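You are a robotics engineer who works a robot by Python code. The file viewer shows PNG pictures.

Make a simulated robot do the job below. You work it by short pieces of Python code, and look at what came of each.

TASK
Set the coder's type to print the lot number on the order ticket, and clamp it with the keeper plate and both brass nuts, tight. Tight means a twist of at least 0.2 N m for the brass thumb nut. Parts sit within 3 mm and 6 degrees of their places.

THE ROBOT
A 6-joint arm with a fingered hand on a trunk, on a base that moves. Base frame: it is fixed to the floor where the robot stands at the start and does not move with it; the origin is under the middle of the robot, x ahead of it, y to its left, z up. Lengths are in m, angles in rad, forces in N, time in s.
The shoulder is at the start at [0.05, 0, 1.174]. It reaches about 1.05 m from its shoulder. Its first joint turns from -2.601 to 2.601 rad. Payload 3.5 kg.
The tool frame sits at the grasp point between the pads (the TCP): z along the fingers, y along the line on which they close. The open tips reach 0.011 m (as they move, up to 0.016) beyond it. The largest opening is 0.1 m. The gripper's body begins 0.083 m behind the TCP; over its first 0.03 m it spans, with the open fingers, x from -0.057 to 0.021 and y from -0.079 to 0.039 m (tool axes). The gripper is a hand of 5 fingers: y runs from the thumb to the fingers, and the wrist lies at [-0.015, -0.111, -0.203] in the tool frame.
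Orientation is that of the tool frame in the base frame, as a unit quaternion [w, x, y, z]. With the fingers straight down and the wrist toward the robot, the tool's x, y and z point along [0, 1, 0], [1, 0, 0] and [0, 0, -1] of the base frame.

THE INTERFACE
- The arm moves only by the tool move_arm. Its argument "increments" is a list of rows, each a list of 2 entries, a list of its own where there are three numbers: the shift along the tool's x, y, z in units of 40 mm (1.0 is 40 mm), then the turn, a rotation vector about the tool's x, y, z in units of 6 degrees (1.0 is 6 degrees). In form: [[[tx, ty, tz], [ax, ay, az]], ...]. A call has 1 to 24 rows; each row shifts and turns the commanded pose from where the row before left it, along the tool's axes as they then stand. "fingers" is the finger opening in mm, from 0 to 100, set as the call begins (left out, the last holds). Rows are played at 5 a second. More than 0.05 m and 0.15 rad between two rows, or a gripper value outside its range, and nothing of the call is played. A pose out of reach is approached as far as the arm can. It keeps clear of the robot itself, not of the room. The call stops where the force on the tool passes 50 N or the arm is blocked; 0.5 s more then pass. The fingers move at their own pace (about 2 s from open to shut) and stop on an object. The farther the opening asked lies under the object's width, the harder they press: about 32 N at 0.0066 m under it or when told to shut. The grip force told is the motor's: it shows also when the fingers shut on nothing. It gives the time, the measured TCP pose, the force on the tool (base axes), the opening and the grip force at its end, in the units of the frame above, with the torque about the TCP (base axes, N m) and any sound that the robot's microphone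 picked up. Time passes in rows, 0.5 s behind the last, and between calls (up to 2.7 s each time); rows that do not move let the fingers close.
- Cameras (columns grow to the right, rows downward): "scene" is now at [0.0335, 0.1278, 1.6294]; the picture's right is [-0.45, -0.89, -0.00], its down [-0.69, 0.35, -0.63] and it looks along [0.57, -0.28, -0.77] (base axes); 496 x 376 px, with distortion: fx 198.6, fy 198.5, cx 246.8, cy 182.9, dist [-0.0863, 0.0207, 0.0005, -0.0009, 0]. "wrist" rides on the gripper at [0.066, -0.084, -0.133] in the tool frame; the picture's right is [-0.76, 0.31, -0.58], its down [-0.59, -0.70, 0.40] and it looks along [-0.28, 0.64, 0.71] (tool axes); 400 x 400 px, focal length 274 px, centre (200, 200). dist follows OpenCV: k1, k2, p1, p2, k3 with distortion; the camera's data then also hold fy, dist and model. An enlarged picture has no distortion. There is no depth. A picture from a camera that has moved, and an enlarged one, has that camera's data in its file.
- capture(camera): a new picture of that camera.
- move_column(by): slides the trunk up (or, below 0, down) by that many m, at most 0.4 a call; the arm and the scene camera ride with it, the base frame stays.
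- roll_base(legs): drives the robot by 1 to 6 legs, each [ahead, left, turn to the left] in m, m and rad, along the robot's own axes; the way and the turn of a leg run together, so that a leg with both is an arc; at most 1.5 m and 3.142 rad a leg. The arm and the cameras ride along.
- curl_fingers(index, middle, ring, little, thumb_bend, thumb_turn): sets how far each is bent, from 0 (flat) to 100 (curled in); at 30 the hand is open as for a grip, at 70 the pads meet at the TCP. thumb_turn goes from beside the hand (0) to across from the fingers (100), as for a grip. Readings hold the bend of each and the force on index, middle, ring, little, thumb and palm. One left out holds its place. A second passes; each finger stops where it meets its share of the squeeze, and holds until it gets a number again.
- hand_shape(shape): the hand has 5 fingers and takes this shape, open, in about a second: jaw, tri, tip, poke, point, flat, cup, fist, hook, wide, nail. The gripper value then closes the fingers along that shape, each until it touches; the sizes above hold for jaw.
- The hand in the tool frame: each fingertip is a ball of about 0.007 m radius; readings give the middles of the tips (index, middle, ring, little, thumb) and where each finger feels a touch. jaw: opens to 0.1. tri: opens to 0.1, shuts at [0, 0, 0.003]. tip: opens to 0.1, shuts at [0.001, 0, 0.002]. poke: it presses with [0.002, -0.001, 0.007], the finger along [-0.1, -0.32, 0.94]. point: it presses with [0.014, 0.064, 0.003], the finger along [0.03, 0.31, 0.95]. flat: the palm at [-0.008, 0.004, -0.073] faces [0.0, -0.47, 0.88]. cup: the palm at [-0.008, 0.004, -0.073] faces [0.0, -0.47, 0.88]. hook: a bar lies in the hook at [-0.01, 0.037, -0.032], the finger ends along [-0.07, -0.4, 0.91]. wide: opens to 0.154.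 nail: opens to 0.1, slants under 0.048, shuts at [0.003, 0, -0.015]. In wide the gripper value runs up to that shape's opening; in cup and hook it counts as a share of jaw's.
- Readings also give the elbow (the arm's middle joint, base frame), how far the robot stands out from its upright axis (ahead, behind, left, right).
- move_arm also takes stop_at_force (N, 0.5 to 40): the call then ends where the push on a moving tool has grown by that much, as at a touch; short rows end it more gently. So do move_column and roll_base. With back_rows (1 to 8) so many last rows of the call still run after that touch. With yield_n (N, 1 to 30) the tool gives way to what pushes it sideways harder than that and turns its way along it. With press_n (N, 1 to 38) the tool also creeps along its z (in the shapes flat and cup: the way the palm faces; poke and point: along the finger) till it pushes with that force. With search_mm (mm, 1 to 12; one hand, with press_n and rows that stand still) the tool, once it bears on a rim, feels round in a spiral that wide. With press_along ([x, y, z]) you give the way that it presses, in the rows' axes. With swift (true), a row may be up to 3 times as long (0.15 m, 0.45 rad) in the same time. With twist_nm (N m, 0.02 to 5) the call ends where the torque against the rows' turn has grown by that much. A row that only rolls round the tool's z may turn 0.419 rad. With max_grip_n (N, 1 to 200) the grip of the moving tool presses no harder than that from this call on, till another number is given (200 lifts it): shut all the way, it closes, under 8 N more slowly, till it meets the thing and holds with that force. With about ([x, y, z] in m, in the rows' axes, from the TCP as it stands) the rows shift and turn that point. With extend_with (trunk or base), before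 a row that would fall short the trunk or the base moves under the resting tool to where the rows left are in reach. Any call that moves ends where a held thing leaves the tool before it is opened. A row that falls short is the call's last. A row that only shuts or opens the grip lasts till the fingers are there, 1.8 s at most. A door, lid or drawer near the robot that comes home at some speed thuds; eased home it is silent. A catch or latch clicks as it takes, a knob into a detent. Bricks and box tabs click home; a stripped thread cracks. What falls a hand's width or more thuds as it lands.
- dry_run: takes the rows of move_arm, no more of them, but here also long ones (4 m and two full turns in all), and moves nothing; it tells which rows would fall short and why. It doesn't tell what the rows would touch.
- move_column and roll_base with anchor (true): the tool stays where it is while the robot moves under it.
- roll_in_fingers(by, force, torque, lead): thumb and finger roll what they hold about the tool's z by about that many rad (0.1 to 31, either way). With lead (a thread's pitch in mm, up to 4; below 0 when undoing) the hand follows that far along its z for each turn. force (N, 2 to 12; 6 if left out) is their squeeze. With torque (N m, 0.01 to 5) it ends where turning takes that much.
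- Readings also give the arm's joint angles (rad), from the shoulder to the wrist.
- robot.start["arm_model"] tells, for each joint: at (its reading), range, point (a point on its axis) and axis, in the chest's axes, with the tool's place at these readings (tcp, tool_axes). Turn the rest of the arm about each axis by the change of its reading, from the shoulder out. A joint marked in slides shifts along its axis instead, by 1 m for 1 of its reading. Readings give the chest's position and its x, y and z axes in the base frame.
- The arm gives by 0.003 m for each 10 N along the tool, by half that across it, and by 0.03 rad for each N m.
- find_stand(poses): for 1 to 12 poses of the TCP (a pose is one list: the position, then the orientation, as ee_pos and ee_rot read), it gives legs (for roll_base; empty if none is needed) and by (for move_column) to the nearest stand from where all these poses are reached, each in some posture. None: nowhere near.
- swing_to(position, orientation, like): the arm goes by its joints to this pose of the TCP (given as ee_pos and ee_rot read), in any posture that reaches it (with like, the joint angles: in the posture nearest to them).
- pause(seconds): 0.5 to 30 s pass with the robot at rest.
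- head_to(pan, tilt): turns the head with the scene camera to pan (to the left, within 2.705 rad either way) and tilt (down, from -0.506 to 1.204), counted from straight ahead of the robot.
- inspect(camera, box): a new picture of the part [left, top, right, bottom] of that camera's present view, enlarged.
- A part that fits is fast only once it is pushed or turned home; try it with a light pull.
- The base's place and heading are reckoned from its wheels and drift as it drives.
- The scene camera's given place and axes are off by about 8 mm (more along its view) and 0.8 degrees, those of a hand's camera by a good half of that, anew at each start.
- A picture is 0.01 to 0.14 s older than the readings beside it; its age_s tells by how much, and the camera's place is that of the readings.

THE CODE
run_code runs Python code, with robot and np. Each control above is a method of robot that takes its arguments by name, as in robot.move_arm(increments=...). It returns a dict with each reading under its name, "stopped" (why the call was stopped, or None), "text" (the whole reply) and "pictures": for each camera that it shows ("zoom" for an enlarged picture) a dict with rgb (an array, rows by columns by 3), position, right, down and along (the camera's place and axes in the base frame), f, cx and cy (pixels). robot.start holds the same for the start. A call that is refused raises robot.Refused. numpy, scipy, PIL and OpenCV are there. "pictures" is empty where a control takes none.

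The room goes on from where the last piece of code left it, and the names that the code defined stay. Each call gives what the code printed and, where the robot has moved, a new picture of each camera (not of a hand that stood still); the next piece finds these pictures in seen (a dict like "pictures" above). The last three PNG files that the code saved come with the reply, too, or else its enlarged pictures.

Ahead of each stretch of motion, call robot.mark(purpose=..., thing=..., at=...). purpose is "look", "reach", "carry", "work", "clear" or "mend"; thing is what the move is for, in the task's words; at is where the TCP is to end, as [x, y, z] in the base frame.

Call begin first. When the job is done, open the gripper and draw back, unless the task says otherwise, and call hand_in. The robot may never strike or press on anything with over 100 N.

Request:
begin()

```text
The code runs in /workdir/runs/start0.
time_s: 0.0
ee_pos: [0.0316, -0.535, 0.9812]
ee_rot: [0.001, 0.707, 0.707, 0.002]
ft_force: [-0.5, -0.8, -0.1]
wrist_torque: [-0.02, -0.01, 0.01]
opening: 0.0999
gripper_force: 0.1
shape: jaw
bend: [30.0, 30.0, 30.0, 30.0, 30.0, 98.0]
finger forces: [0.1, 0.0, 0.0, 0.0, 0.0, 0.1]
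fingertips: [[0.0066, 0.055, 0.0], [-0.0114, 0.0573, 0.004], [-0.0277, 0.0569, -0.0004], [-0.043, 0.0534, -0.0212], [-0.0002, -0.0577, 0.0026]]
joint angles: [1.796, 1.59, 0.0, 0.086, 0.634, -1.721, -1.74]
elbow: [-0.0525, -0.4537, 1.1864]
trunk travel left (down, up): [-0.669, 0.041]
robot x, y, heading: [-0.0, 0.0011, -0.003]
stands out: [0.31, 0.312, 0.31, 0.599]
chest position: [-0.0029, -0.0008, 1.173]
chest axes: [[1.0, 0.0, 0.0021], [0.0, 1.0, 0.0006], [-0.0021, -0.0006, 1.0]]
head pan, tilt: [-0.466, 0.887]
at 0 s; pictures: scene, wrist
```

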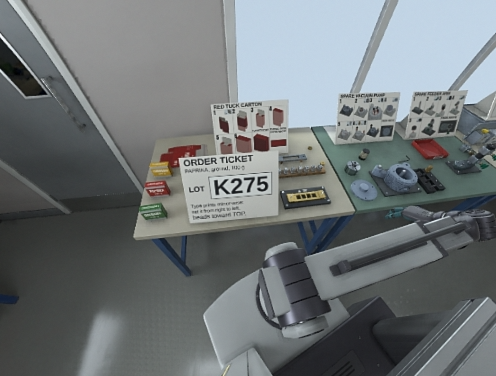

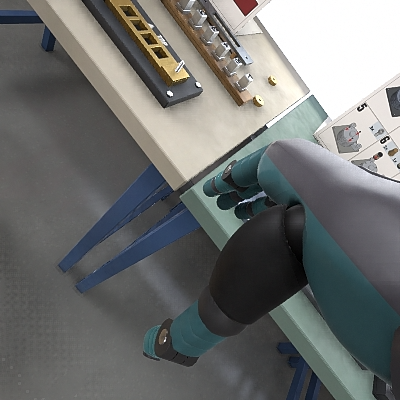

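```python
print(robot.start.keys())
for k,v in robot.start.items():
    if k not in('pictures','text'): print(k, v)
for c,p in robot.start['pictures'].items():
    print(c,{k:v for k,v in p.items() if k!='rgb'})
r=robot.inspect(camera='scene',box=[260,135,350,225])
print(r['text'])
r2=robot.inspect(camera='scene',box=[175,140,290,230])
r3=robot.inspect(camera='wrist',box=[90,0,290,130])
```

```text
dict_keys(['stopped', 'text', 'time_s', 'ee_pos', 'ee_rot', 'ft_force', 'wrist_torque', 'opening', 'gripper_force', 'shape', 'bend', 'finger forces', 'fingertips', 'joint angles', 'elbow', 'trunk travel left (down, up)', 'robot x, y, heading', 'stands out', 'chest position', 'chest axes', 'head pan, tilt', 'pictures', 'arm_model'])
stopped None
time_s 0.0
ee_pos [0.0316, -0.535, 0.9812]
ee_rot [0.001, 0.707, 0.707, 0.002]
ft_force [-0.5, -0.8, -0.1]
wrist_torque [-0.02, -0.01, 0.01]
opening 0.0999
gripper_force 0.1
shape jaw
bend [30.0, 30.0, 30.0, 30.0, 30.0, 98.0]
finger forces [0.1, 0.0, 0.0, 0.0, 0.0, 0.1]
fingertips [[0.0066, 0.055, 0.0], [-0.0114, 0.0573, 0.004], [-0.0277, 0.0569, -0.0004], [-0.043, 0.0534, -0.0212], [-0.0002, -0.0577, 0.0026]]
joint angles [1.796, 1.59, 0.0, 0.086, 0.634, -1.721, -1.74]
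elbow [-0.0525, -0.4537, 1.1864]
trunk travel left (down, up) [-0.669, 0.041]
robot x, y, heading [-0.0, 0.0011, -0.003]
stands out [0.31, 0.312, 0.31, 0.599]
chest position [-0.0029, -0.0008, 1.173]
chest axes [[1.0, 0.0, 0.0021], [0.0, 1.0, 0.0006], [-0.0021, -0.0006, 1.0]]
head pan, tilt [-0.466, 0.887]
arm_model {'at': [1.79682, 1.59052, 0.0, 0.085, 0.63408, -1.72177, -1.74079], 'range': [[-2.56563, 2.56563], [0.66323, 2.40855], [0.0, 0.0], [0.0, 0.33161], [-2.86234, 2.86234], [-2.00713, 2.00713], [-3.00197, 3.00197]], 'point': [[0.0522, 0.0006, -0.1298], [0.0524, 0.0007, 0.0002], [-0.0282, -0.3501, 0.0077], [-0.0517, -0.4524, 0.0098], [-0.0517, -0.4524, 0.0098], [-0.0741, -0.5499, 0.0119], [-0.0351, -0.5499, -0.0401]], 'axis': [[-0.0021, -0.0006, -1.0], [-0.9746, 0.224, 0.0019], [0.0, 0.0, 0.0], [-0.2239, -0.9744, 0.0207], [-0.2239, -0.9744, 0.0207], [-0.789, 0.1688, -0.5907], [0.5992, -0.0005, -0.8006]], 'slides': [False, False, False, True, False, False, False], 'tcp': [0.0365, -0.535, -0.1914], 'tool_axes': [[0.0, 1.0, -0.0006], [1.0, 0.0, -0.0032], [-0.0032, -0.0006, -1.0]]}
scene {'position': array([0.0335, 0.1278, 1.6294]), 'right': array([-0.449 , -0.8936, -0.0014]), 'down': array([-0.6914,  0.3484, -0.6329]), 'along': array([ 0.566 , -0.2831, -0.7743]), 'f': 198.6, 'cx': 246.8, 'cy': 182.9, 'fy': 198.5, 'dist': array([-0.0863,  0.0207,  0.0005, -0.0009,  0.    ]), 'model': 'radial', 'age_s': 0.022}
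wrist {'position': array([-0.0517, -0.4698,  1.1155]), 'right': array([ 0.3064, -0.7577,  0.5763]), 'down': array([-0.7032, -0.5882, -0.3994]), 'along': array([ 0.6416, -0.2829, -0.713 ]), 'f': 273.7, 'cx': 200.0, 'cy': 200.0, 'age_s': 0.04}
4.05 times; it has an f, cx and cy of its own
at 0 s; pictures: 002_zoom.png, 003_zoom.png, 004_zoom.png
```

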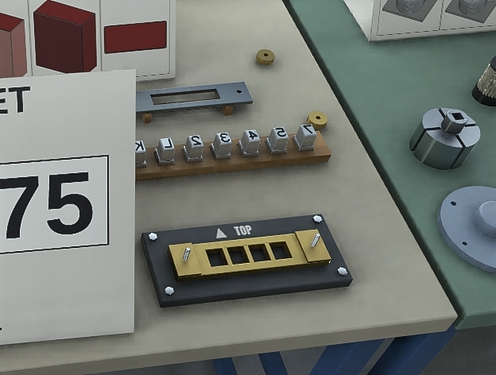

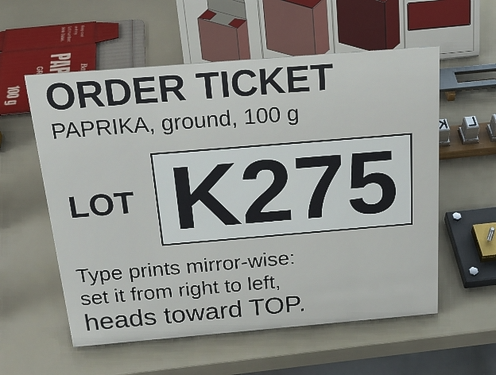

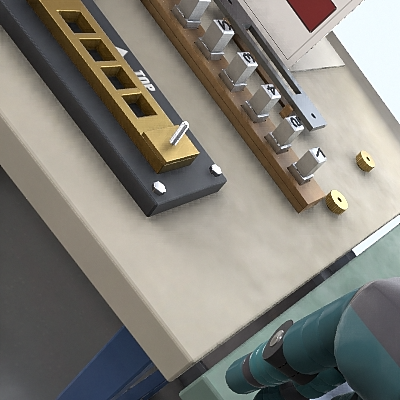

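```python
import cv2
from PIL import Image
def up(p,name,s=2):
    im=Image.fromarray(p['rgb']); im=im.resize((im.width*s,im.height*s),Image.LANCZOS); im.save(name)
z1=robot.inspect(camera='scene',box=[275,148,335,188])['pictures']['zoom']
z2=robot.inspect(camera='scene',box=[278,178,338,218])['pictures']['zoom']
z3=robot.inspect(camera='wrist',box=[160,0,260,100])['pictures']['zoom']
for z in (z1,z2,z3): print({k:v for k,v in z.items() if k!='rgb'}, z['rgb'].shape)
up(z1,'a.png');up(z2,'b.png');up(z3,'c.png')
```

```text
{'position': array([0.0335, 0.1278, 1.6294]), 'right': array([-0.449 , -0.8936, -0.0014]), 'down': array([-0.6914,  0.3484, -0.6329]), 'along': array([ 0.566 , -0.2831, -0.7743]), 'f': 1594.4, 'cx': -227.0, 'cy': 310.1, 'age_s': 0.022} (375, 496, 3)
{'position': array([0.0335, 0.1278, 1.6294]), 'right': array([-0.449 , -0.8936, -0.0014]), 'down': array([-0.6914,  0.3484, -0.6329]), 'along': array([ 0.566 , -0.2831, -0.7743]), 'f': 1589.7, 'cx': -250.2, 'cy': 63.9, 'age_s': 0.022} (375, 496, 3)
{'position': array([-0.0517, -0.4698,  1.1155]), 'right': array([ 0.3064, -0.7577,  0.5763]), 'down': array([-0.7032, -0.5882, -0.3994]), 'along': array([ 0.6416, -0.2829, -0.713 ]), 'f': 1094.7, 'cx': 160.0, 'cy': 800.0, 'age_s': 0.04} (400, 400, 3)
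at 0 s; pictures: a.png, b.png, c.png
```

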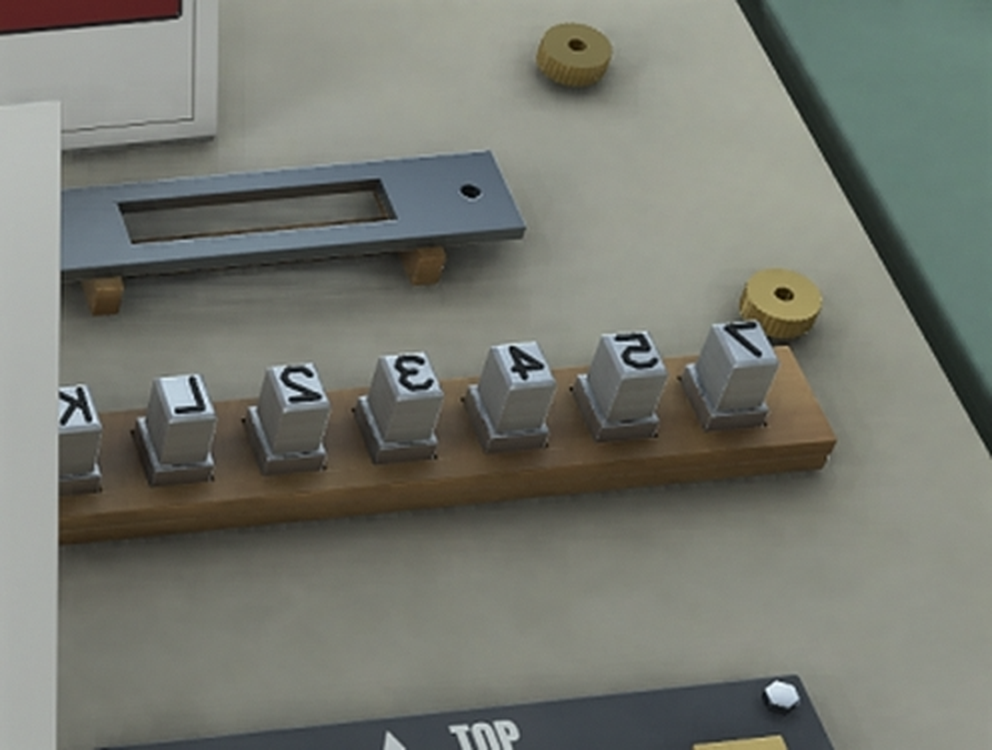

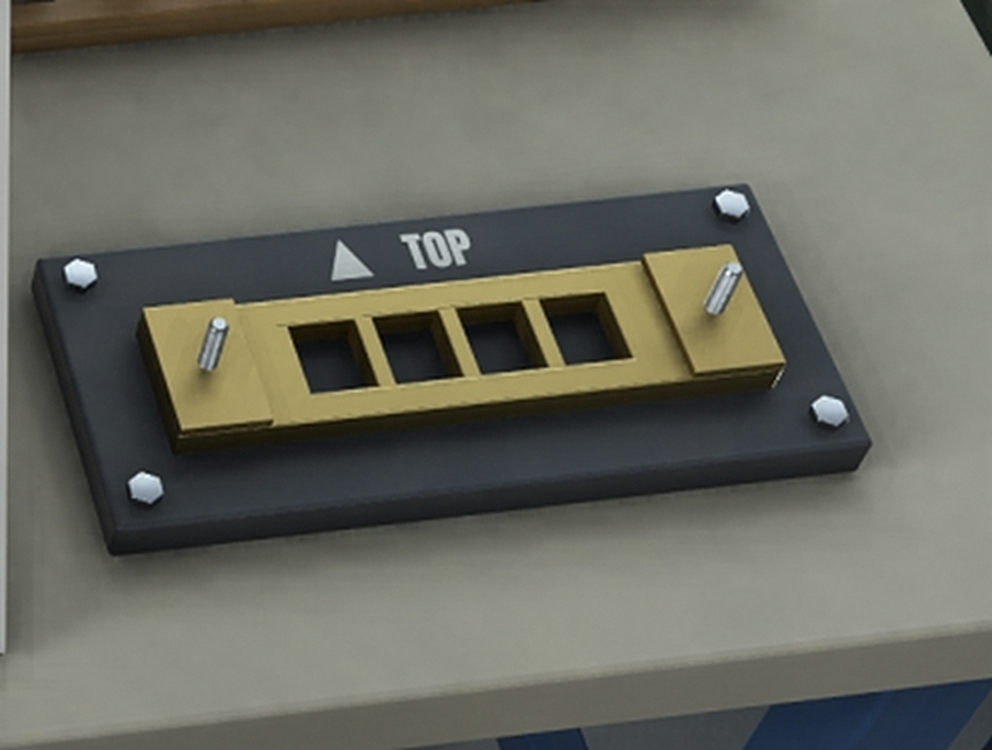

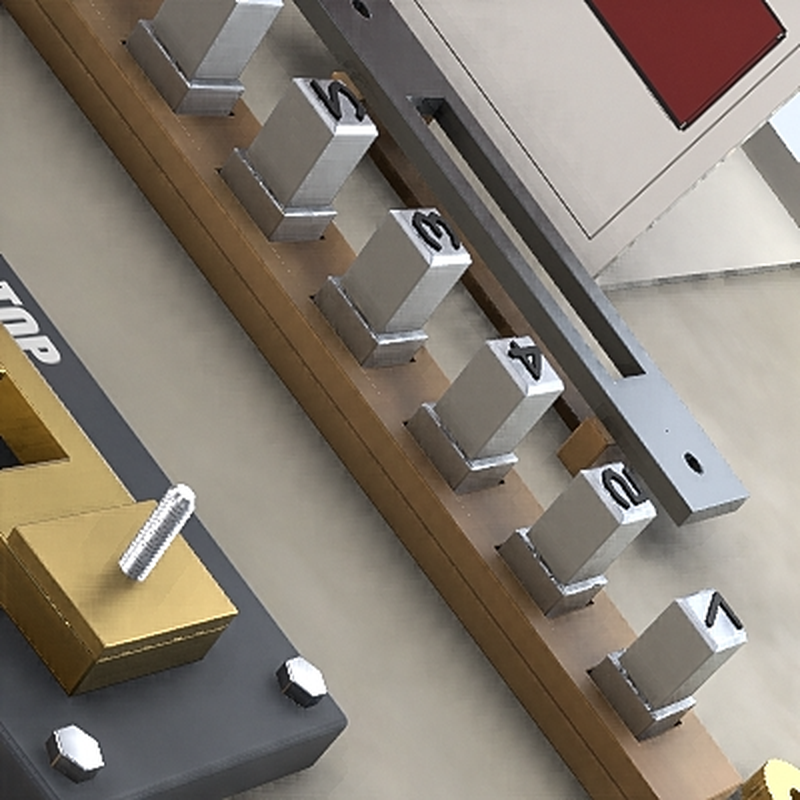

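```python
np.set_printoptions(precision=4,suppress=True,linewidth=150)
def ray(p,u,v,s=1):
    # u,v in pixels of an s-times upscaled picture
    u=(u+0.5)/s-0.5 if False else u/s; v=v/s
    x=(u-p['cx'])/p['f']; y=(v-p['cy'])/p.get('fy',p['f'])
    if 'dist' in p:
        K=np.array([[p['f'],0,p['cx']],[0,p['fy'],p['cy']],[0,0,1]])
        x,y=cv2.undistortPoints(np.array([[[u,v]]],float),K,np.array(p['dist']))[0,0]
    d=np.array(p['along'])+x*np.array(p['right'])+y*np.array(p['down'])
    return np.array(p['position']),d/np.linalg.norm(d)
def tri(*rs):
    A=np.zeros((3,3));b=np.zeros(3)
    for o,d in rs:
        M=np.eye(3)-np.outer(d,d);A+=M;b+=M@o
    X=np.linalg.solve(A,b)
    return X,[round(float(np.linalg.norm(np.cross(X-o,d))),4) for o,d in rs]
def onz(r,z):
    o,d=r; return o+d*(z-o[2])/d[2]
def proj(p,X,s=1):
    v=np.array(X)-p['position']; z=v@p['along']
    return np.array([(v@p['right'])/z*p['f']+p['cx'],(v@p['down'])/z*p['f']+p['cy']])*s
pairs={'7':((742,338),(718,610)),'5':((636,350),(625,487)),'4':((525,361),(528,358)),'3':((412,372),(436,232)),'2':((299,384),(336,100)),'hole':((470,191),(694,462)),'plate corner':((525,228),(748,495))}
for k,(a,b) in pairs.items(): print(k,tri(ray(z1,*a,2),ray(z3,*b,2)))
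pairs={'stud':((732,268),(182,492)),'bolt1':((731,202),(303,675)),'bolt2':((829,409),(75,745)),'corner':((785,363),(106,648)),'c2':((731,245),(236,614))}
for k,(a,b) in pairs.items(): print(k,tri(ray(z2,*a,2),ray(z3,*b,2)))
```

```text
7 (array([ 0.5159, -0.5553,  0.8752]), [0.0015, 0.0015])
5 (array([ 0.5261, -0.5188,  0.8764]), [0.001, 0.001])
4 (array([ 0.5371, -0.4813,  0.8777]), [0.0003, 0.0003])
3 (array([ 0.5494, -0.4452,  0.8781]), [0.0003, 0.0003])
2 (array([ 0.5602, -0.4078,  0.8792]), [0.0003, 0.0003])
hole (array([ 0.6306, -0.5376,  0.8523]), [0.0013, 0.0013])
plate corner (array([ 0.6071, -0.5474,  0.8595]), [0.0093, 0.0093])
stud (array([ 0.3698, -0.4436,  0.8808]), [0.0012, 0.0012])
bolt1 (array([ 0.4041, -0.4844,  0.8494]), [0.0011, 0.0011])
bolt2 (array([ 0.3297, -0.4576,  0.849 ]), [0.0023, 0.0023])
corner (array([ 0.3449, -0.4504,  0.8593]), [0.0014, 0.0014])
c2 (array([ 0.3863, -0.4654,  0.8596]), [0.0011, 0.0011])
at 0 s; pictures: none, as the robot has not moved
```

```python
from PIL import ImageDraw
def projn(p,X):
    v=X-p['position']; z=v@p['along']
    x=(v@p['right'])/z; y=(v@p['down'])/z
    if 'dist' in p:
        k1,k2,p1,p2,k3=p['dist']; r2=x*x+y*y; c=1+k1*r2+k2*r2*r2
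        x,y=x*c+2*p1*x*y+p2*(r2+2*x*x), y*c+p1*(r2+2*y*y)+2*p2*x*y
    return np.stack([x*p['f']+p['cx'],y*p.get('fy',p['f'])+p['cy']],-1)
def ortho(p,z,xr,yr,res=0.001,grid=0.05,name=None):
    xs=np.arange(xr[1],xr[0],-res); ys=np.arange(yr[1],yr[0],-res)
    X=np.stack(list(np.meshgrid(xs,ys,indexing='ij'))+[np.full((len(xs),len(ys)),z)],-1)
    uv=projn(p,X).astype(np.float32)
    im=Image.fromarray(cv2.remap(p['rgb'],uv[...,0]-0.5,uv[...,1]-0.5,cv2.INTER_CUBIC))
    d=ImageDraw.Draw(im)
    if grid:
        for x in np.arange(np.ceil(xr[0]/grid)*grid,xr[1],grid):
            r=(xr[1]-x)/res; d.line([(0,r),(im.width,r)],fill=(255,0,0),width=1); d.text((2,r),f'{x:.3f}',fill=(255,255,0))
        for y in np.arange(np.ceil(yr[0]/grid)*grid,yr[1],grid):
            c=(yr[1]-y)/res; d.line([(c,0),(c,im.height)],fill=(255,0,0),width=1); d.text((c,2),f'{y:.3f}',fill=(255,255,0))
    if name: im.save(name)
    return im
zz=robot.inspect(camera='scene',box=[170,90,370,250])['pictures']['zoom']
up(zz,'a.png')
ortho(zz,0.838,(0.2,0.9),(-0.8,0.1),0.001,0.1,'b.png')
zw=robot.inspect(camera='wrist',box=[60,0,400,200])['pictures']['zoom']
up(zw,'c.png')
```

```text
at 0 s; pictures: a.png, b.png, c.png
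```

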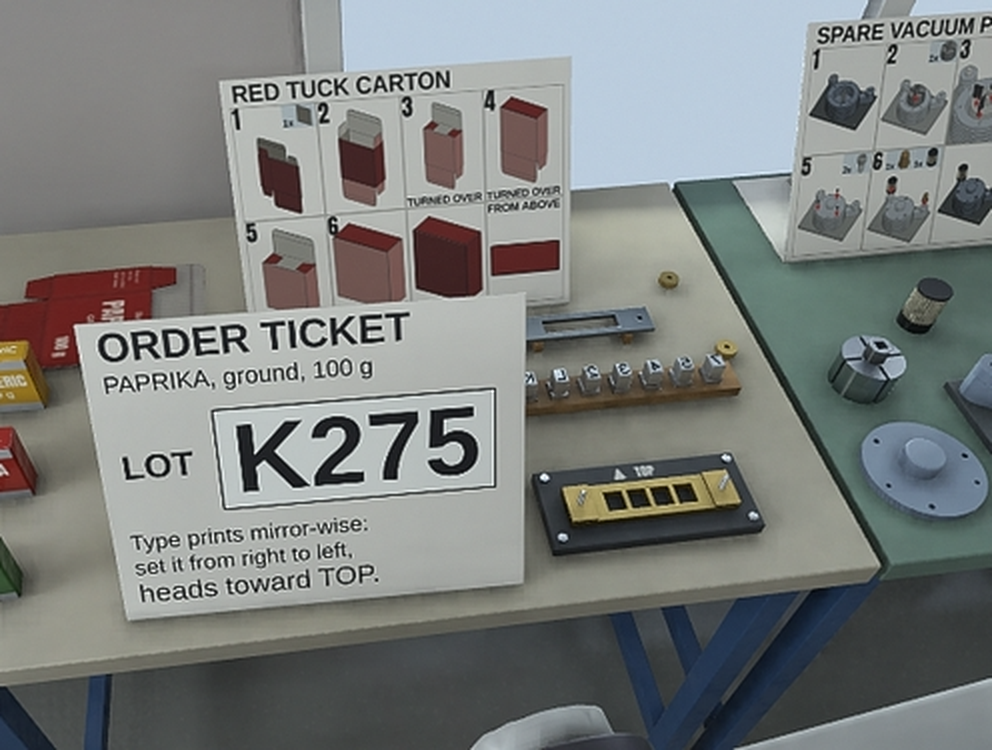

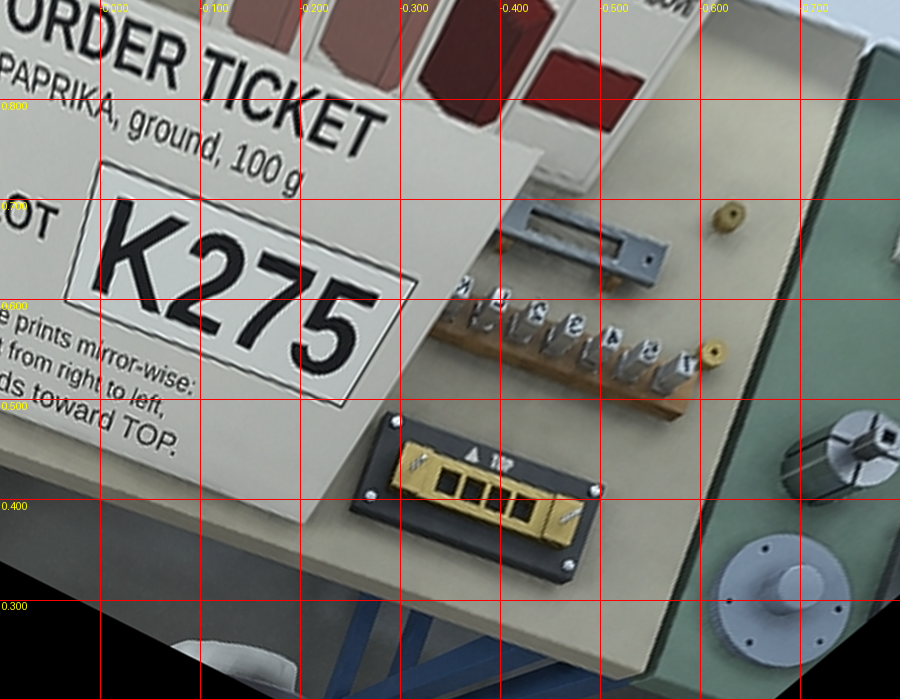

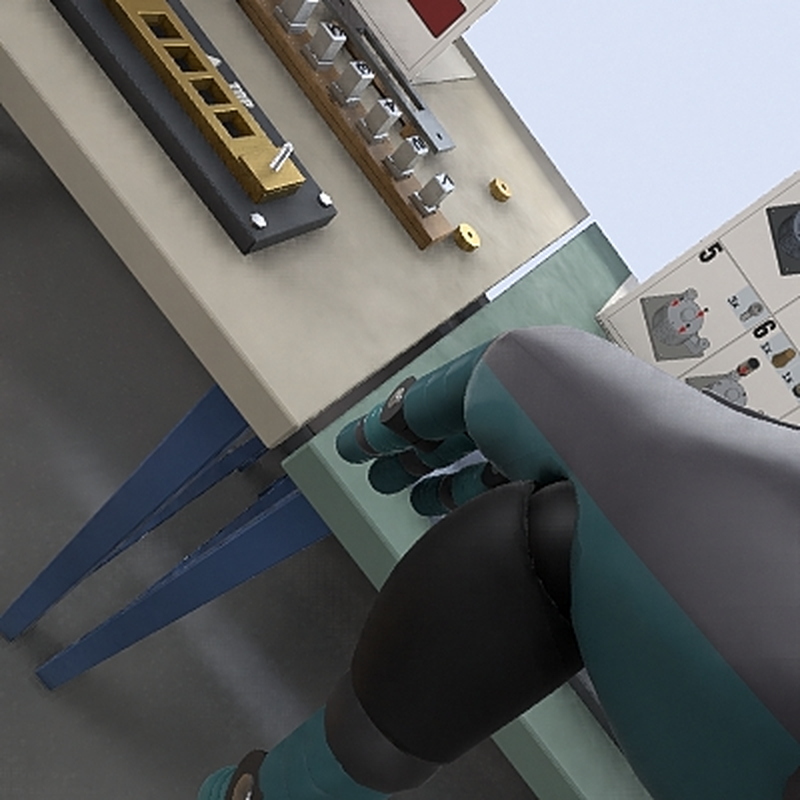

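```python
from scipy.spatial.transform import Rotation as Rot
from scipy.optimize import least_squares
th=np.radians(-18.5)
A=np.array([np.cos(th),np.sin(th),0]);L=np.array([-np.sin(th),np.cos(th),0]);Z=np.array([0,0,1.])
def al(X): return np.array([X@A,X@L,X[2]])
for nm,(u,v) in {'tick BR':(523,583),'tick BL':(128,619),'card BR':(569,303),'tableFR':(880,562),'tableFL':(0,672),'nut1':(727,350),'nut2':(668,282)}.items():
    X=onz(ray(zz,u,v,2),0.835); print(nm,X,al(X))
# ticket top right: same lateral as the bottom right
o,d=ray(zz,525,293,2); Xb=onz(ray(zz,523,583,2),0.835); t=(Xb@L-o@L)/(d@L); print('tick TR',o+t*d,al(o+t*d))
o,d=ray(zz,571,57,2); Xb=onz(ray(zz,569,303,2),0.835); t=(Xb@L-o@L)/(d@L); print('card TR',o+t*d,al(o+t*d))
def Rdown(yaw):
    y=np.array([np.cos(yaw),np.sin(yaw),0]); z=np.array([0,0,-1.]); return np.stack([np.cross(y,z),y,z],1)
def quat(R):
    q=Rot.from_matrix(R).as_quat(); return [q[3],q[0],q[1],q[2]]
def mat(q): return Rot.from_quat([q[1],q[2],q[3],q[0]]).as_matrix()
P={'K':[0.582,-0.334,0.87],'7':[0.516,-0.555,0.87],'p1':[0.385,-0.41,0.87],'p4':[0.41,-0.34,0.87],'studR':[0.37,-0.444,0.87],'studL':[0.42,-0.305,0.87],'plate':[0.645,-0.465,0.855],'nut1':[0.545,-0.61,0.845],'nut2':[0.68,-0.625,0.845]}
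poses=[list(p)+quat(Rdown(th)) for p in P.values()]
r=robot.find_stand(poses=poses); print(r['text'])
AM=robot.start['arm_model']
def fk(q):
    R=np.eye(3);t=np.zeros(3)
    for i in range(7):
        ax=np.array(AM['axis'][i]);pt=np.array(AM['point'][i]);dq=q[i]-AM['at'][i]
        if AM['slides'][i]: Ri=np.eye(3);ti=ax*dq
        else:
            Ri=Rot.from_rotvec(ax*dq).as_matrix();ti=pt-Ri@pt
        t=R@ti+t;R=R@Ri
    return R@np.array(AM['tcp'])+t, R@np.array(AM['tool_axes']).T
idx=[0,1,3,4,5,6]
def ik(p,R,base,q0=None,zc=1.173):
    bx,by,bh=base; Rb=Rot.from_euler('z',bh).as_matrix()
    pc=Rb.T@(np.array(p)-np.array([bx,by,zc]))+np.array([0.003,0,0]); Rc=Rb.T@R
    q0=np.array(AM['at'] if q0 is None else q0,float)
    def f(x):
        q=q0.copy();q[idx]=x;a,b=fk(q)
        return np.r_[(a-pc)*5,Rot.from_matrix(b@Rc.T).as_rotvec()]
    s=least_squares(f,q0[idx]); q=q0.copy();q[idx]=s.x
    return q,np.abs(s.fun).max()
print(ik(robot.start['ee_pos'],mat(robot.start['ee_rot']),(0,0,0)))
```

```text
tick BR [ 0.3782 -0.2045  0.835 ] [ 0.4235 -0.0739  0.835 ]
tick BL [0.5197 0.1669 0.835 ] [0.4399 0.3232 0.835 ]
card BR [ 0.7077 -0.4851  0.835 ] [ 0.8251 -0.2355  0.835 ]
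tableFR [ 0.2329 -0.5482  0.835 ] [ 0.3948 -0.4459  0.835 ]
tableFL [0.5201 0.2918 0.835 ] [0.4007 0.4417 0.835 ]
nut1 [ 0.5458 -0.6129  0.835 ] [ 0.712 -0.408  0.835]
nut2 [ 0.6824 -0.6279  0.835 ] [ 0.8464 -0.3789  0.835 ]
tick TR [ 0.5023 -0.246   1.11  ] [ 0.5544 -0.0739  1.11  ]
card TR [ 0.8455 -0.5312  1.0964] [ 0.9703 -0.2355  1.0964]
legs: None
by: None
(array([ 1.8025,  1.5882,  0.    ,  0.0861,  0.6404, -1.7262, -1.7445]), np.float64(6.443336748562827e-10))
at 0 s; pictures: scene, wrist
```

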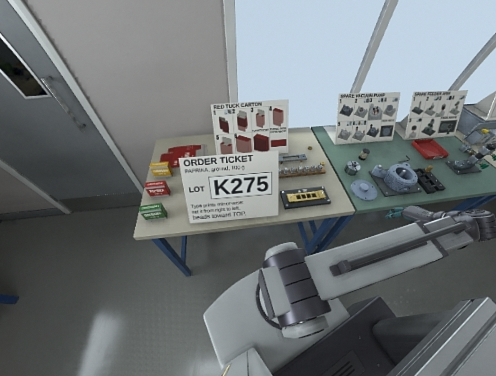

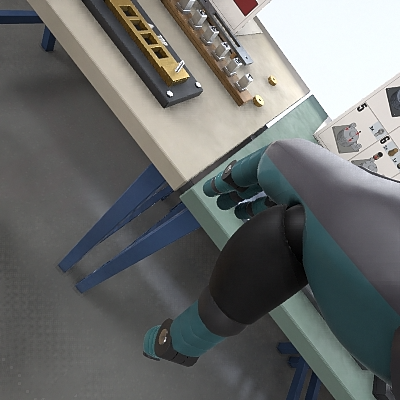

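```python
def wrist(p,yaw): return np.array(p)+Rdown(yaw)@np.array([-0.015,-0.111,-0.203])
for sl in np.arange(0.1,-0.81,-0.1):
  row=[]
  for sa in (0.1,0.05,0,-0.05,-0.1,-0.15):
    S=A*sa+L*sl+Z*1.174
    ds=[]
    for k,p in P.items():
        if k.startswith('nut'):
            ds.append(min(np.linalg.norm(wrist(p,y)-S) for y in th+np.radians(np.arange(-45,46,5))))
        else:
            ds+= [np.linalg.norm(wrist(np.array(p)+Z*h,th)-S) for h in (0,0.06)]
    row.append(f'{min(ds):.3f}-{max(ds):.3f}')
  print(round(sl,2),row)
for k,p in P.items(): print(k,al(np.array(p)))
```

```text
0.1 ['0.395-0.781', '0.432-0.823', '0.472-0.866', '0.513-0.909', '0.556-0.953', '0.600-0.998']
0.0 ['0.334-0.732', '0.378-0.777', '0.422-0.821', '0.468-0.867', '0.515-0.912', '0.562-0.959']
-0.1 ['0.296-0.693', '0.344-0.739', '0.393-0.786', '0.442-0.833', '0.491-0.880', '0.540-0.928']
-0.2 ['0.288-0.664', '0.338-0.712', '0.387-0.760', '0.437-0.808', '0.487-0.857', '0.536-0.906']
-0.3 ['0.284-0.648', '0.334-0.696', '0.383-0.745', '0.433-0.795', '0.483-0.844', '0.533-0.893']
-0.4 ['0.295-0.644', '0.343-0.693', '0.392-0.742', '0.440-0.792', '0.489-0.841', '0.539-0.890']
-0.5 ['0.337-0.654', '0.379-0.702', '0.424-0.751', '0.469-0.800', '0.515-0.849', '0.562-0.898']
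-0.6 ['0.400-0.676', '0.436-0.723', '0.475-0.771', '0.516-0.818', '0.559-0.866', '0.602-0.915']
-0.7 ['0.475-0.718', '0.506-0.757', '0.540-0.801', '0.577-0.847', '0.615-0.894', '0.655-0.941']
-0.8 ['0.559-0.798', '0.585-0.827', '0.615-0.858', '0.647-0.896', '0.682-0.935', '0.718-0.976']
K [ 0.6579 -0.1321  0.87  ]
7 [ 0.6654 -0.3626  0.87  ]
p1 [ 0.4952 -0.2667  0.87  ]
p4 [ 0.4967 -0.1923  0.87  ]
studR [ 0.4918 -0.3037  0.87  ]
studL [ 0.4951 -0.156   0.87  ]
plate [ 0.7592 -0.2363  0.855 ]
nut1 [ 0.7104 -0.4055  0.845 ]
nut2 [ 0.8432 -0.3769  0.845 ]
at 0 s; pictures: none, as the robot has not moved
```

```python
for u,v in ((8,637),(45,682)): X=onz(ray(zw,u,v,2),0); print(X,al(X))
robot.mark(purpose='look',thing='floor on the way to the coder',at=[0.0316,-0.535,0.9812])
r=robot.head_to(pan=-1.6,tilt=0.85); print(r['text'])
s1=robot.capture(camera='scene')['pictures']['scene']
up(s1,'a.png')
ortho(s1,0,(-1.0,1.0),(-2.0,0.3),0.003,0.2,'b.png')
```

```text
[ 0.2585 -0.5271  0.    ] [ 0.4124 -0.4179  0.    ]
[ 0.228  -0.6133  0.    ] [ 0.4108 -0.5093  0.    ]
time_s: 1.8
ee_pos: [0.0314, -0.5348, 0.981]
ee_rot: [0.0, 0.707, 0.707, 0.002]
ft_force: [0.7, 0.3, 0.8]
wrist_torque: [-0.01, 0.02, 0.02]
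opening: 0.0999
gripper_force: 0.1
shape: jaw
bend: [30.0, 30.0, 30.0, 30.0, 30.0, 98.0]
finger forces: [0.1, 0.0, 0.0, 0.0, 0.0, 0.1]
fingertips: [[0.0066, 0.055, 0.0], [-0.0114, 0.0573, 0.004], [-0.0277, 0.0569, -0.0004], [-0.043, 0.0534, -0.0212], [-0.0002, -0.0577, 0.0026]]
joint angles: [1.798, 1.59, 0.0, 0.086, 0.635, -1.723, -1.742]
elbow: [-0.0525, -0.4537, 1.1864]
trunk travel left (down, up): [-0.669, 0.041]
robot x, y, heading: [-0.0, 0.0011, -0.003]
stands out: [0.31, 0.312, 0.31, 0.598]
chest position: [-0.003, -0.0008, 1.173]
chest axes: [[1.0, 0.0, 0.0021], [0.0, 1.0, 0.0006], [-0.0021, -0.0006, 1.0]]
head pan, tilt: [-1.6, 0.848]
at 2 s; pictures: scene, wrist, a.png, b.png
```

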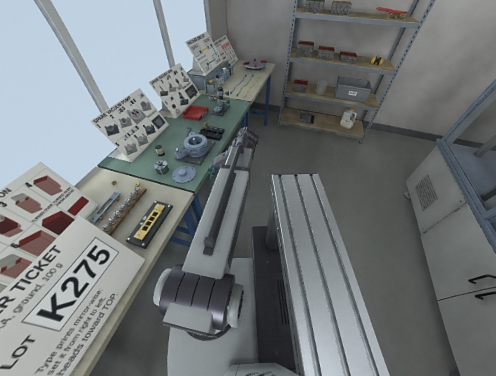

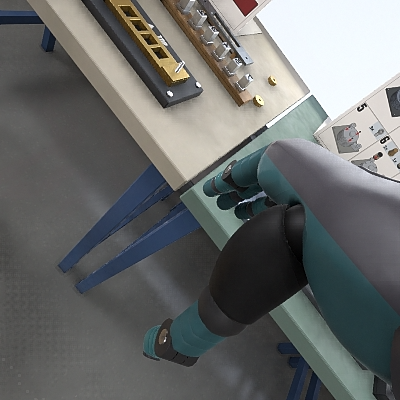

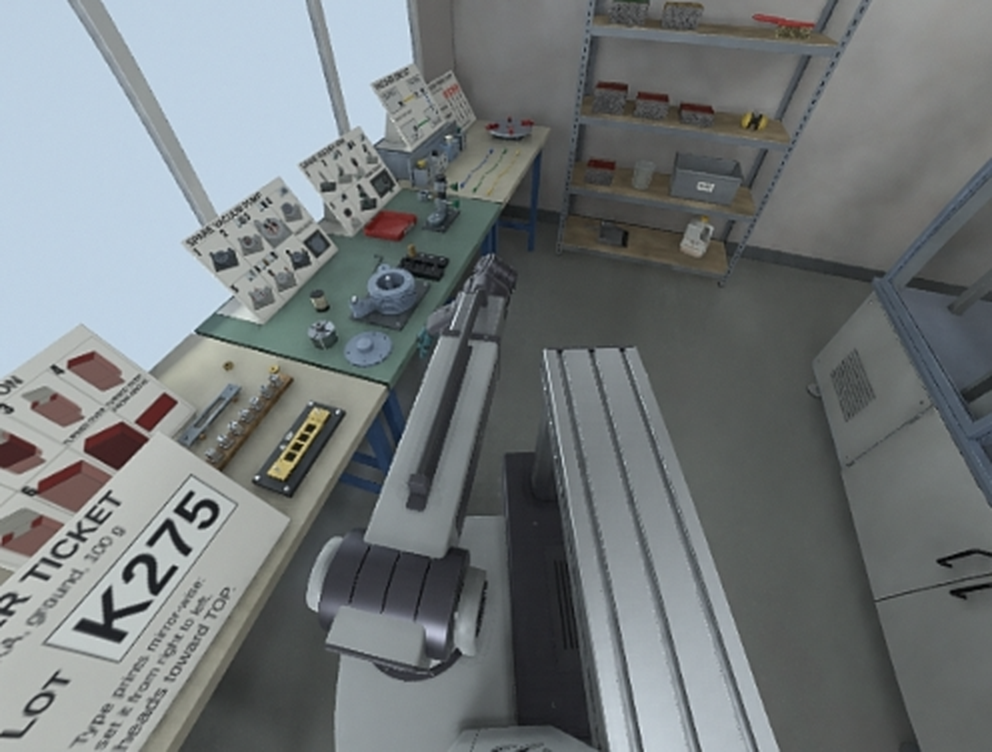

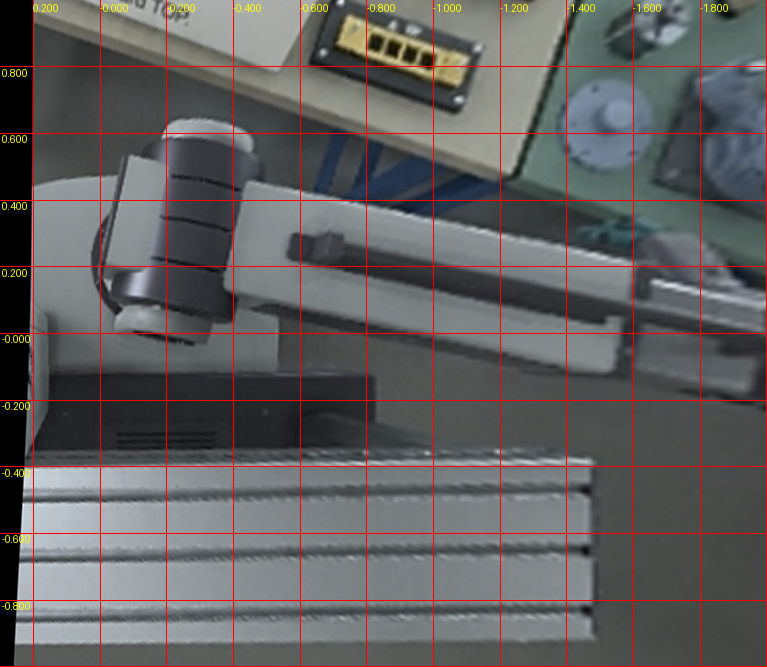

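```python
for u,v in ((815,385),(880,720)): X=onz(ray(s1,u,v,2),0); print('cab',X,al(X))
base=(-0.231,-0.657,0)
for k,p in P.items():
    for h in (0,0.08):
        yaw=th if not k.startswith('nut') else th+0.4
        q,e=ik(np.array(p)+Z*h,Rdown(yaw),base,q0=[-0.4,1.7,0,0.1,0,-0.7,0]); print(k,h,q,round(e,4))
# continuous path from the start posture
q=np.array(robot.start['joint angles']); p0=np.array([0.0316-0.231,-0.535-0.657,0.9812]); S=np.array([-0.181,-0.657,0])
p1=np.array([0.42,-0.42,1.0])
for t in np.linspace(0,1,11):
    a0=np.arctan2(*(p0-S)[1::-1]);a1=np.arctan2(*(p1-S)[1::-1]);r0=np.linalg.norm((p0-S)[:2]);r1=np.linalg.norm((p1-S)[:2])
    a=a0+(a1-a0)*t;rr=r0+(r1-r0)*t+0.05*np.sin(np.pi*t)
    p=S+np.array([rr*np.cos(a),rr*np.sin(a),1.0])
    q,e=ik(p,Rdown(th*t),base,q0=q);print(round(t,1),q,round(e,4))
```

```text
cab [-1.8623 -1.1648  0.    ] [-1.3964 -1.6956  0.    ]
cab [-1.2947  0.1995  0.    ] [-1.2911 -0.2216  0.    ]
K 0 [-0.4837  1.4381  0.      0.2648 -0.5339 -1.0242  0.9928] 0.0
K 0.08 [-0.4838  1.5457  0.      0.2583 -0.5048 -1.1176  0.9321] 0.0
7 0 [-0.2053  1.4076  0.      0.1282 -0.4074 -0.871   0.7075] 0.0
7 0.08 [-0.2053  1.5394  0.      0.1203 -0.3702 -0.9931  0.6452] 0.0
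p1 0 [-0.5298  1.3858  0.      0.0583 -0.5679 -1.0035  1.0708] 0.0
p1 0.08 [-0.5299  1.5349  0.      0.0493 -0.5251 -1.1309  0.9824] 0.0
p4 0 [-0.6111  1.4042  0.      0.1163 -0.5877 -1.0626  1.1372] 0.0
p4 0.08 [-0.6112  1.5387  0.      0.1081 -0.5524 -1.1759  1.0566] 0.0
studR 0 [-0.4862  1.375   0.      0.0292 -0.556  -0.9715  1.0343] 0.0
studR 0.08 [-0.4863  1.5326  0.      0.0196 -0.5089 -1.1074  0.9416] 0.0
studL 0 [-0.6483  1.4119  0.      0.1446 -0.5958 -1.0894  1.1669] 0.0
studL 0.08 [-0.6484  1.5402  0.      0.1368 -0.5637 -1.1969  1.0898] 0.0
plate 0 [-0.2881  1.4201  0.      0.2759 -0.4501 -0.9165  0.7962] 0.0
plate 0.08 [-0.2881  1.526   0.      0.2679 -0.4192 -1.0125  0.742 ] 0.0
nut1 0 [-0.0369  1.3729  0.      0.1498  0.0371 -0.7258 -0.0595] 0.0
nut1 0.08 [-0.0368  1.4999  0.      0.1389  0.0328 -0.8528 -0.0533] 0.0
nut2 0 [-0.0103  1.408   0.      0.2822  0.0589 -0.7621 -0.0956] 0.0
nut2 0.08 [-0.0103  1.5129  0.      0.2732  0.0534 -0.8669 -0.0876] 0.0
0.0 [ 1.8012  1.6223  0.      0.0864  0.6399 -1.7509 -1.7243] 0.0
0.1 [ 1.6055  1.6226  0.      0.0875  0.6486 -1.6141 -1.541 ] 0.0
0.2 [ 1.3999  1.6232  0.      0.0863  0.6309 -1.4724 -1.3502] 0.0
0.3 [ 1.1848  1.624   0.      0.083   0.5829 -1.3317 -1.1439] 0.0
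0.4 [ 0.9607  1.6249  0.      0.0781  0.4994 -1.2001 -0.9134] 0.0
0.5 [ 0.7284  1.626   0.      0.0724  0.3753 -1.0885 -0.6501] 0.0
0.6 [ 0.4895  1.6269  0.      0.0672  0.2101 -1.0107 -0.3505] 0.0
0.7 [ 0.2459  1.6276  0.      0.0636  0.0155 -0.9802 -0.0238] 0.0
0.8 [ 0.0005  1.6279  0.      0.0631 -0.1823 -1.0039  0.3067] 0.0
0.9 [-0.2434  1.6276  0.      0.0668 -0.3551 -1.0776  0.6152] 0.0
1.0 [-0.4824  1.6267  0.      0.0754 -0.4871 -1.1883  0.8886] 0.0
at 2 s; pictures: none, as the robot has not moved
```

```python
def brief(r):
    print('t',r['time_s'],'stop',r['stopped'],'pos',r['ee_pos'],'rot',r['ee_rot'],'F',r['ft_force'],'T',r['wrist_torque'],'open',r['opening'],'grip',r['gripper_force'])
robot.mark(purpose='reach',thing='type in the rack (stand at the coder)',at=[-0.2,-1.19,0.981])
r=robot.roll_base(legs=[[-0.231,-0.657,0]]); print(r['text'])
r=robot.head_to(pan=0.15,tilt=0.85); brief(r)
s2=robot.capture(camera='scene')['pictures']['scene']; print({k:v for k,v in s2.items() if k!='rgb'})
up(s2,'a.png')
```

```text
time_s: 6.5
ee_pos: [-0.2, -1.2032, 0.9816]
ee_rot: [0.001, 0.706, 0.708, 0.001]
ft_force: [0.5, 0.1, -0.1]
wrist_torque: [0.01, 0.02, -0.01]
opening: 0.0999
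gripper_force: 0.1
shape: jaw
bend: [30.0, 30.0, 30.0, 30.0, 30.0, 98.0]
finger forces: [0.1, 0.0, 0.0, 0.0, 0.0, 0.0]
fingertips: [[0.0066, 0.055, 0.0], [-0.0114, 0.0573, 0.004], [-0.0277, 0.0569, -0.0004], [-0.043, 0.0534, -0.0212], [-0.0002, -0.0577, 0.0026]]
joint angles: [1.798, 1.59, 0.0, 0.086, 0.635, -1.723, -1.74]
elbow: [-0.2856, -1.1218, 1.1819]
trunk travel left (down, up): [-0.669, 0.041]
robot x, y, heading: [-0.233, -0.6672, 0.004]
stands out: [0.31, 0.342, 0.31, 0.598]
chest position: [-0.2361, -0.6687, 1.1733]
chest axes: [[1.0, 0.0033, 0.0021], [-0.0033, 1.0, 0.0004], [-0.0021, -0.0004, 1.0]]
head pan, tilt: [-1.6, 0.848]
t 8.7 stop None pos [-0.2001, -1.2032, 0.9815] rot [0.001, 0.706, 0.708, 0.001] F [0.1, 0.1, -0.3] T [-0.05, -0.02, -0.03] open 0.0999 grip 0.1
{'position': array([-0.1892, -0.4854,  1.6329]), 'right': array([ 0.1506, -0.9886, -0.0002]), 'down': array([-0.7405, -0.1127, -0.6625]), 'along': array([ 0.6549,  0.1   , -0.749 ]), 'f': 198.6, 'cx': 246.8, 'cy': 182.9, 'fy': 198.5, 'dist': array([-0.0863,  0.0207,  0.0005, -0.0009,  0.    ]), 'model': 'radial', 'age_s': 0.032}
at 9 s; pictures: scene, wrist, a.png
```

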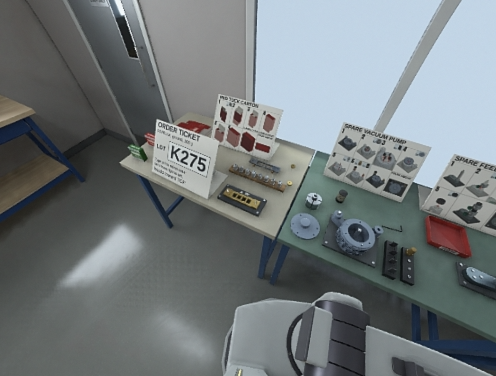

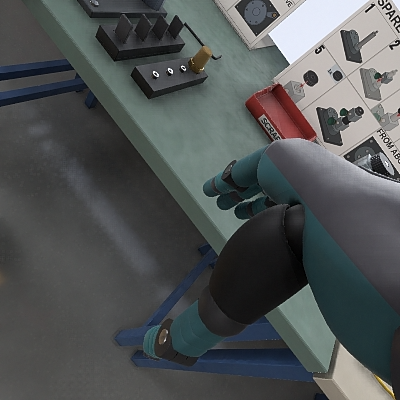

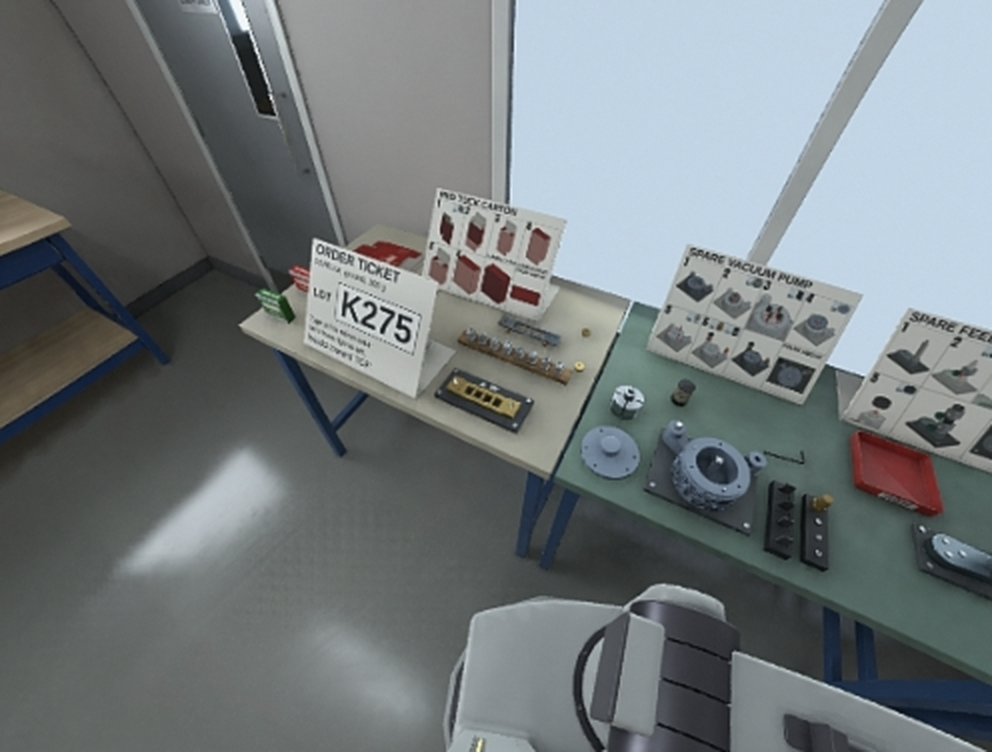

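```python
y1=robot.inspect(camera='scene',box=[225,150,300,200])['pictures']['zoom']
y2=robot.inspect(camera='scene',box=[205,172,275,222])['pictures']['zoom']
y3=robot.inspect(camera='scene',box=[140,85,330,240])['pictures']['zoom']
up(y1,'a.png');up(y2,'b.png');up(y3,'c.png')
```

```text
at 9 s; pictures: a.png, b.png, c.png
```

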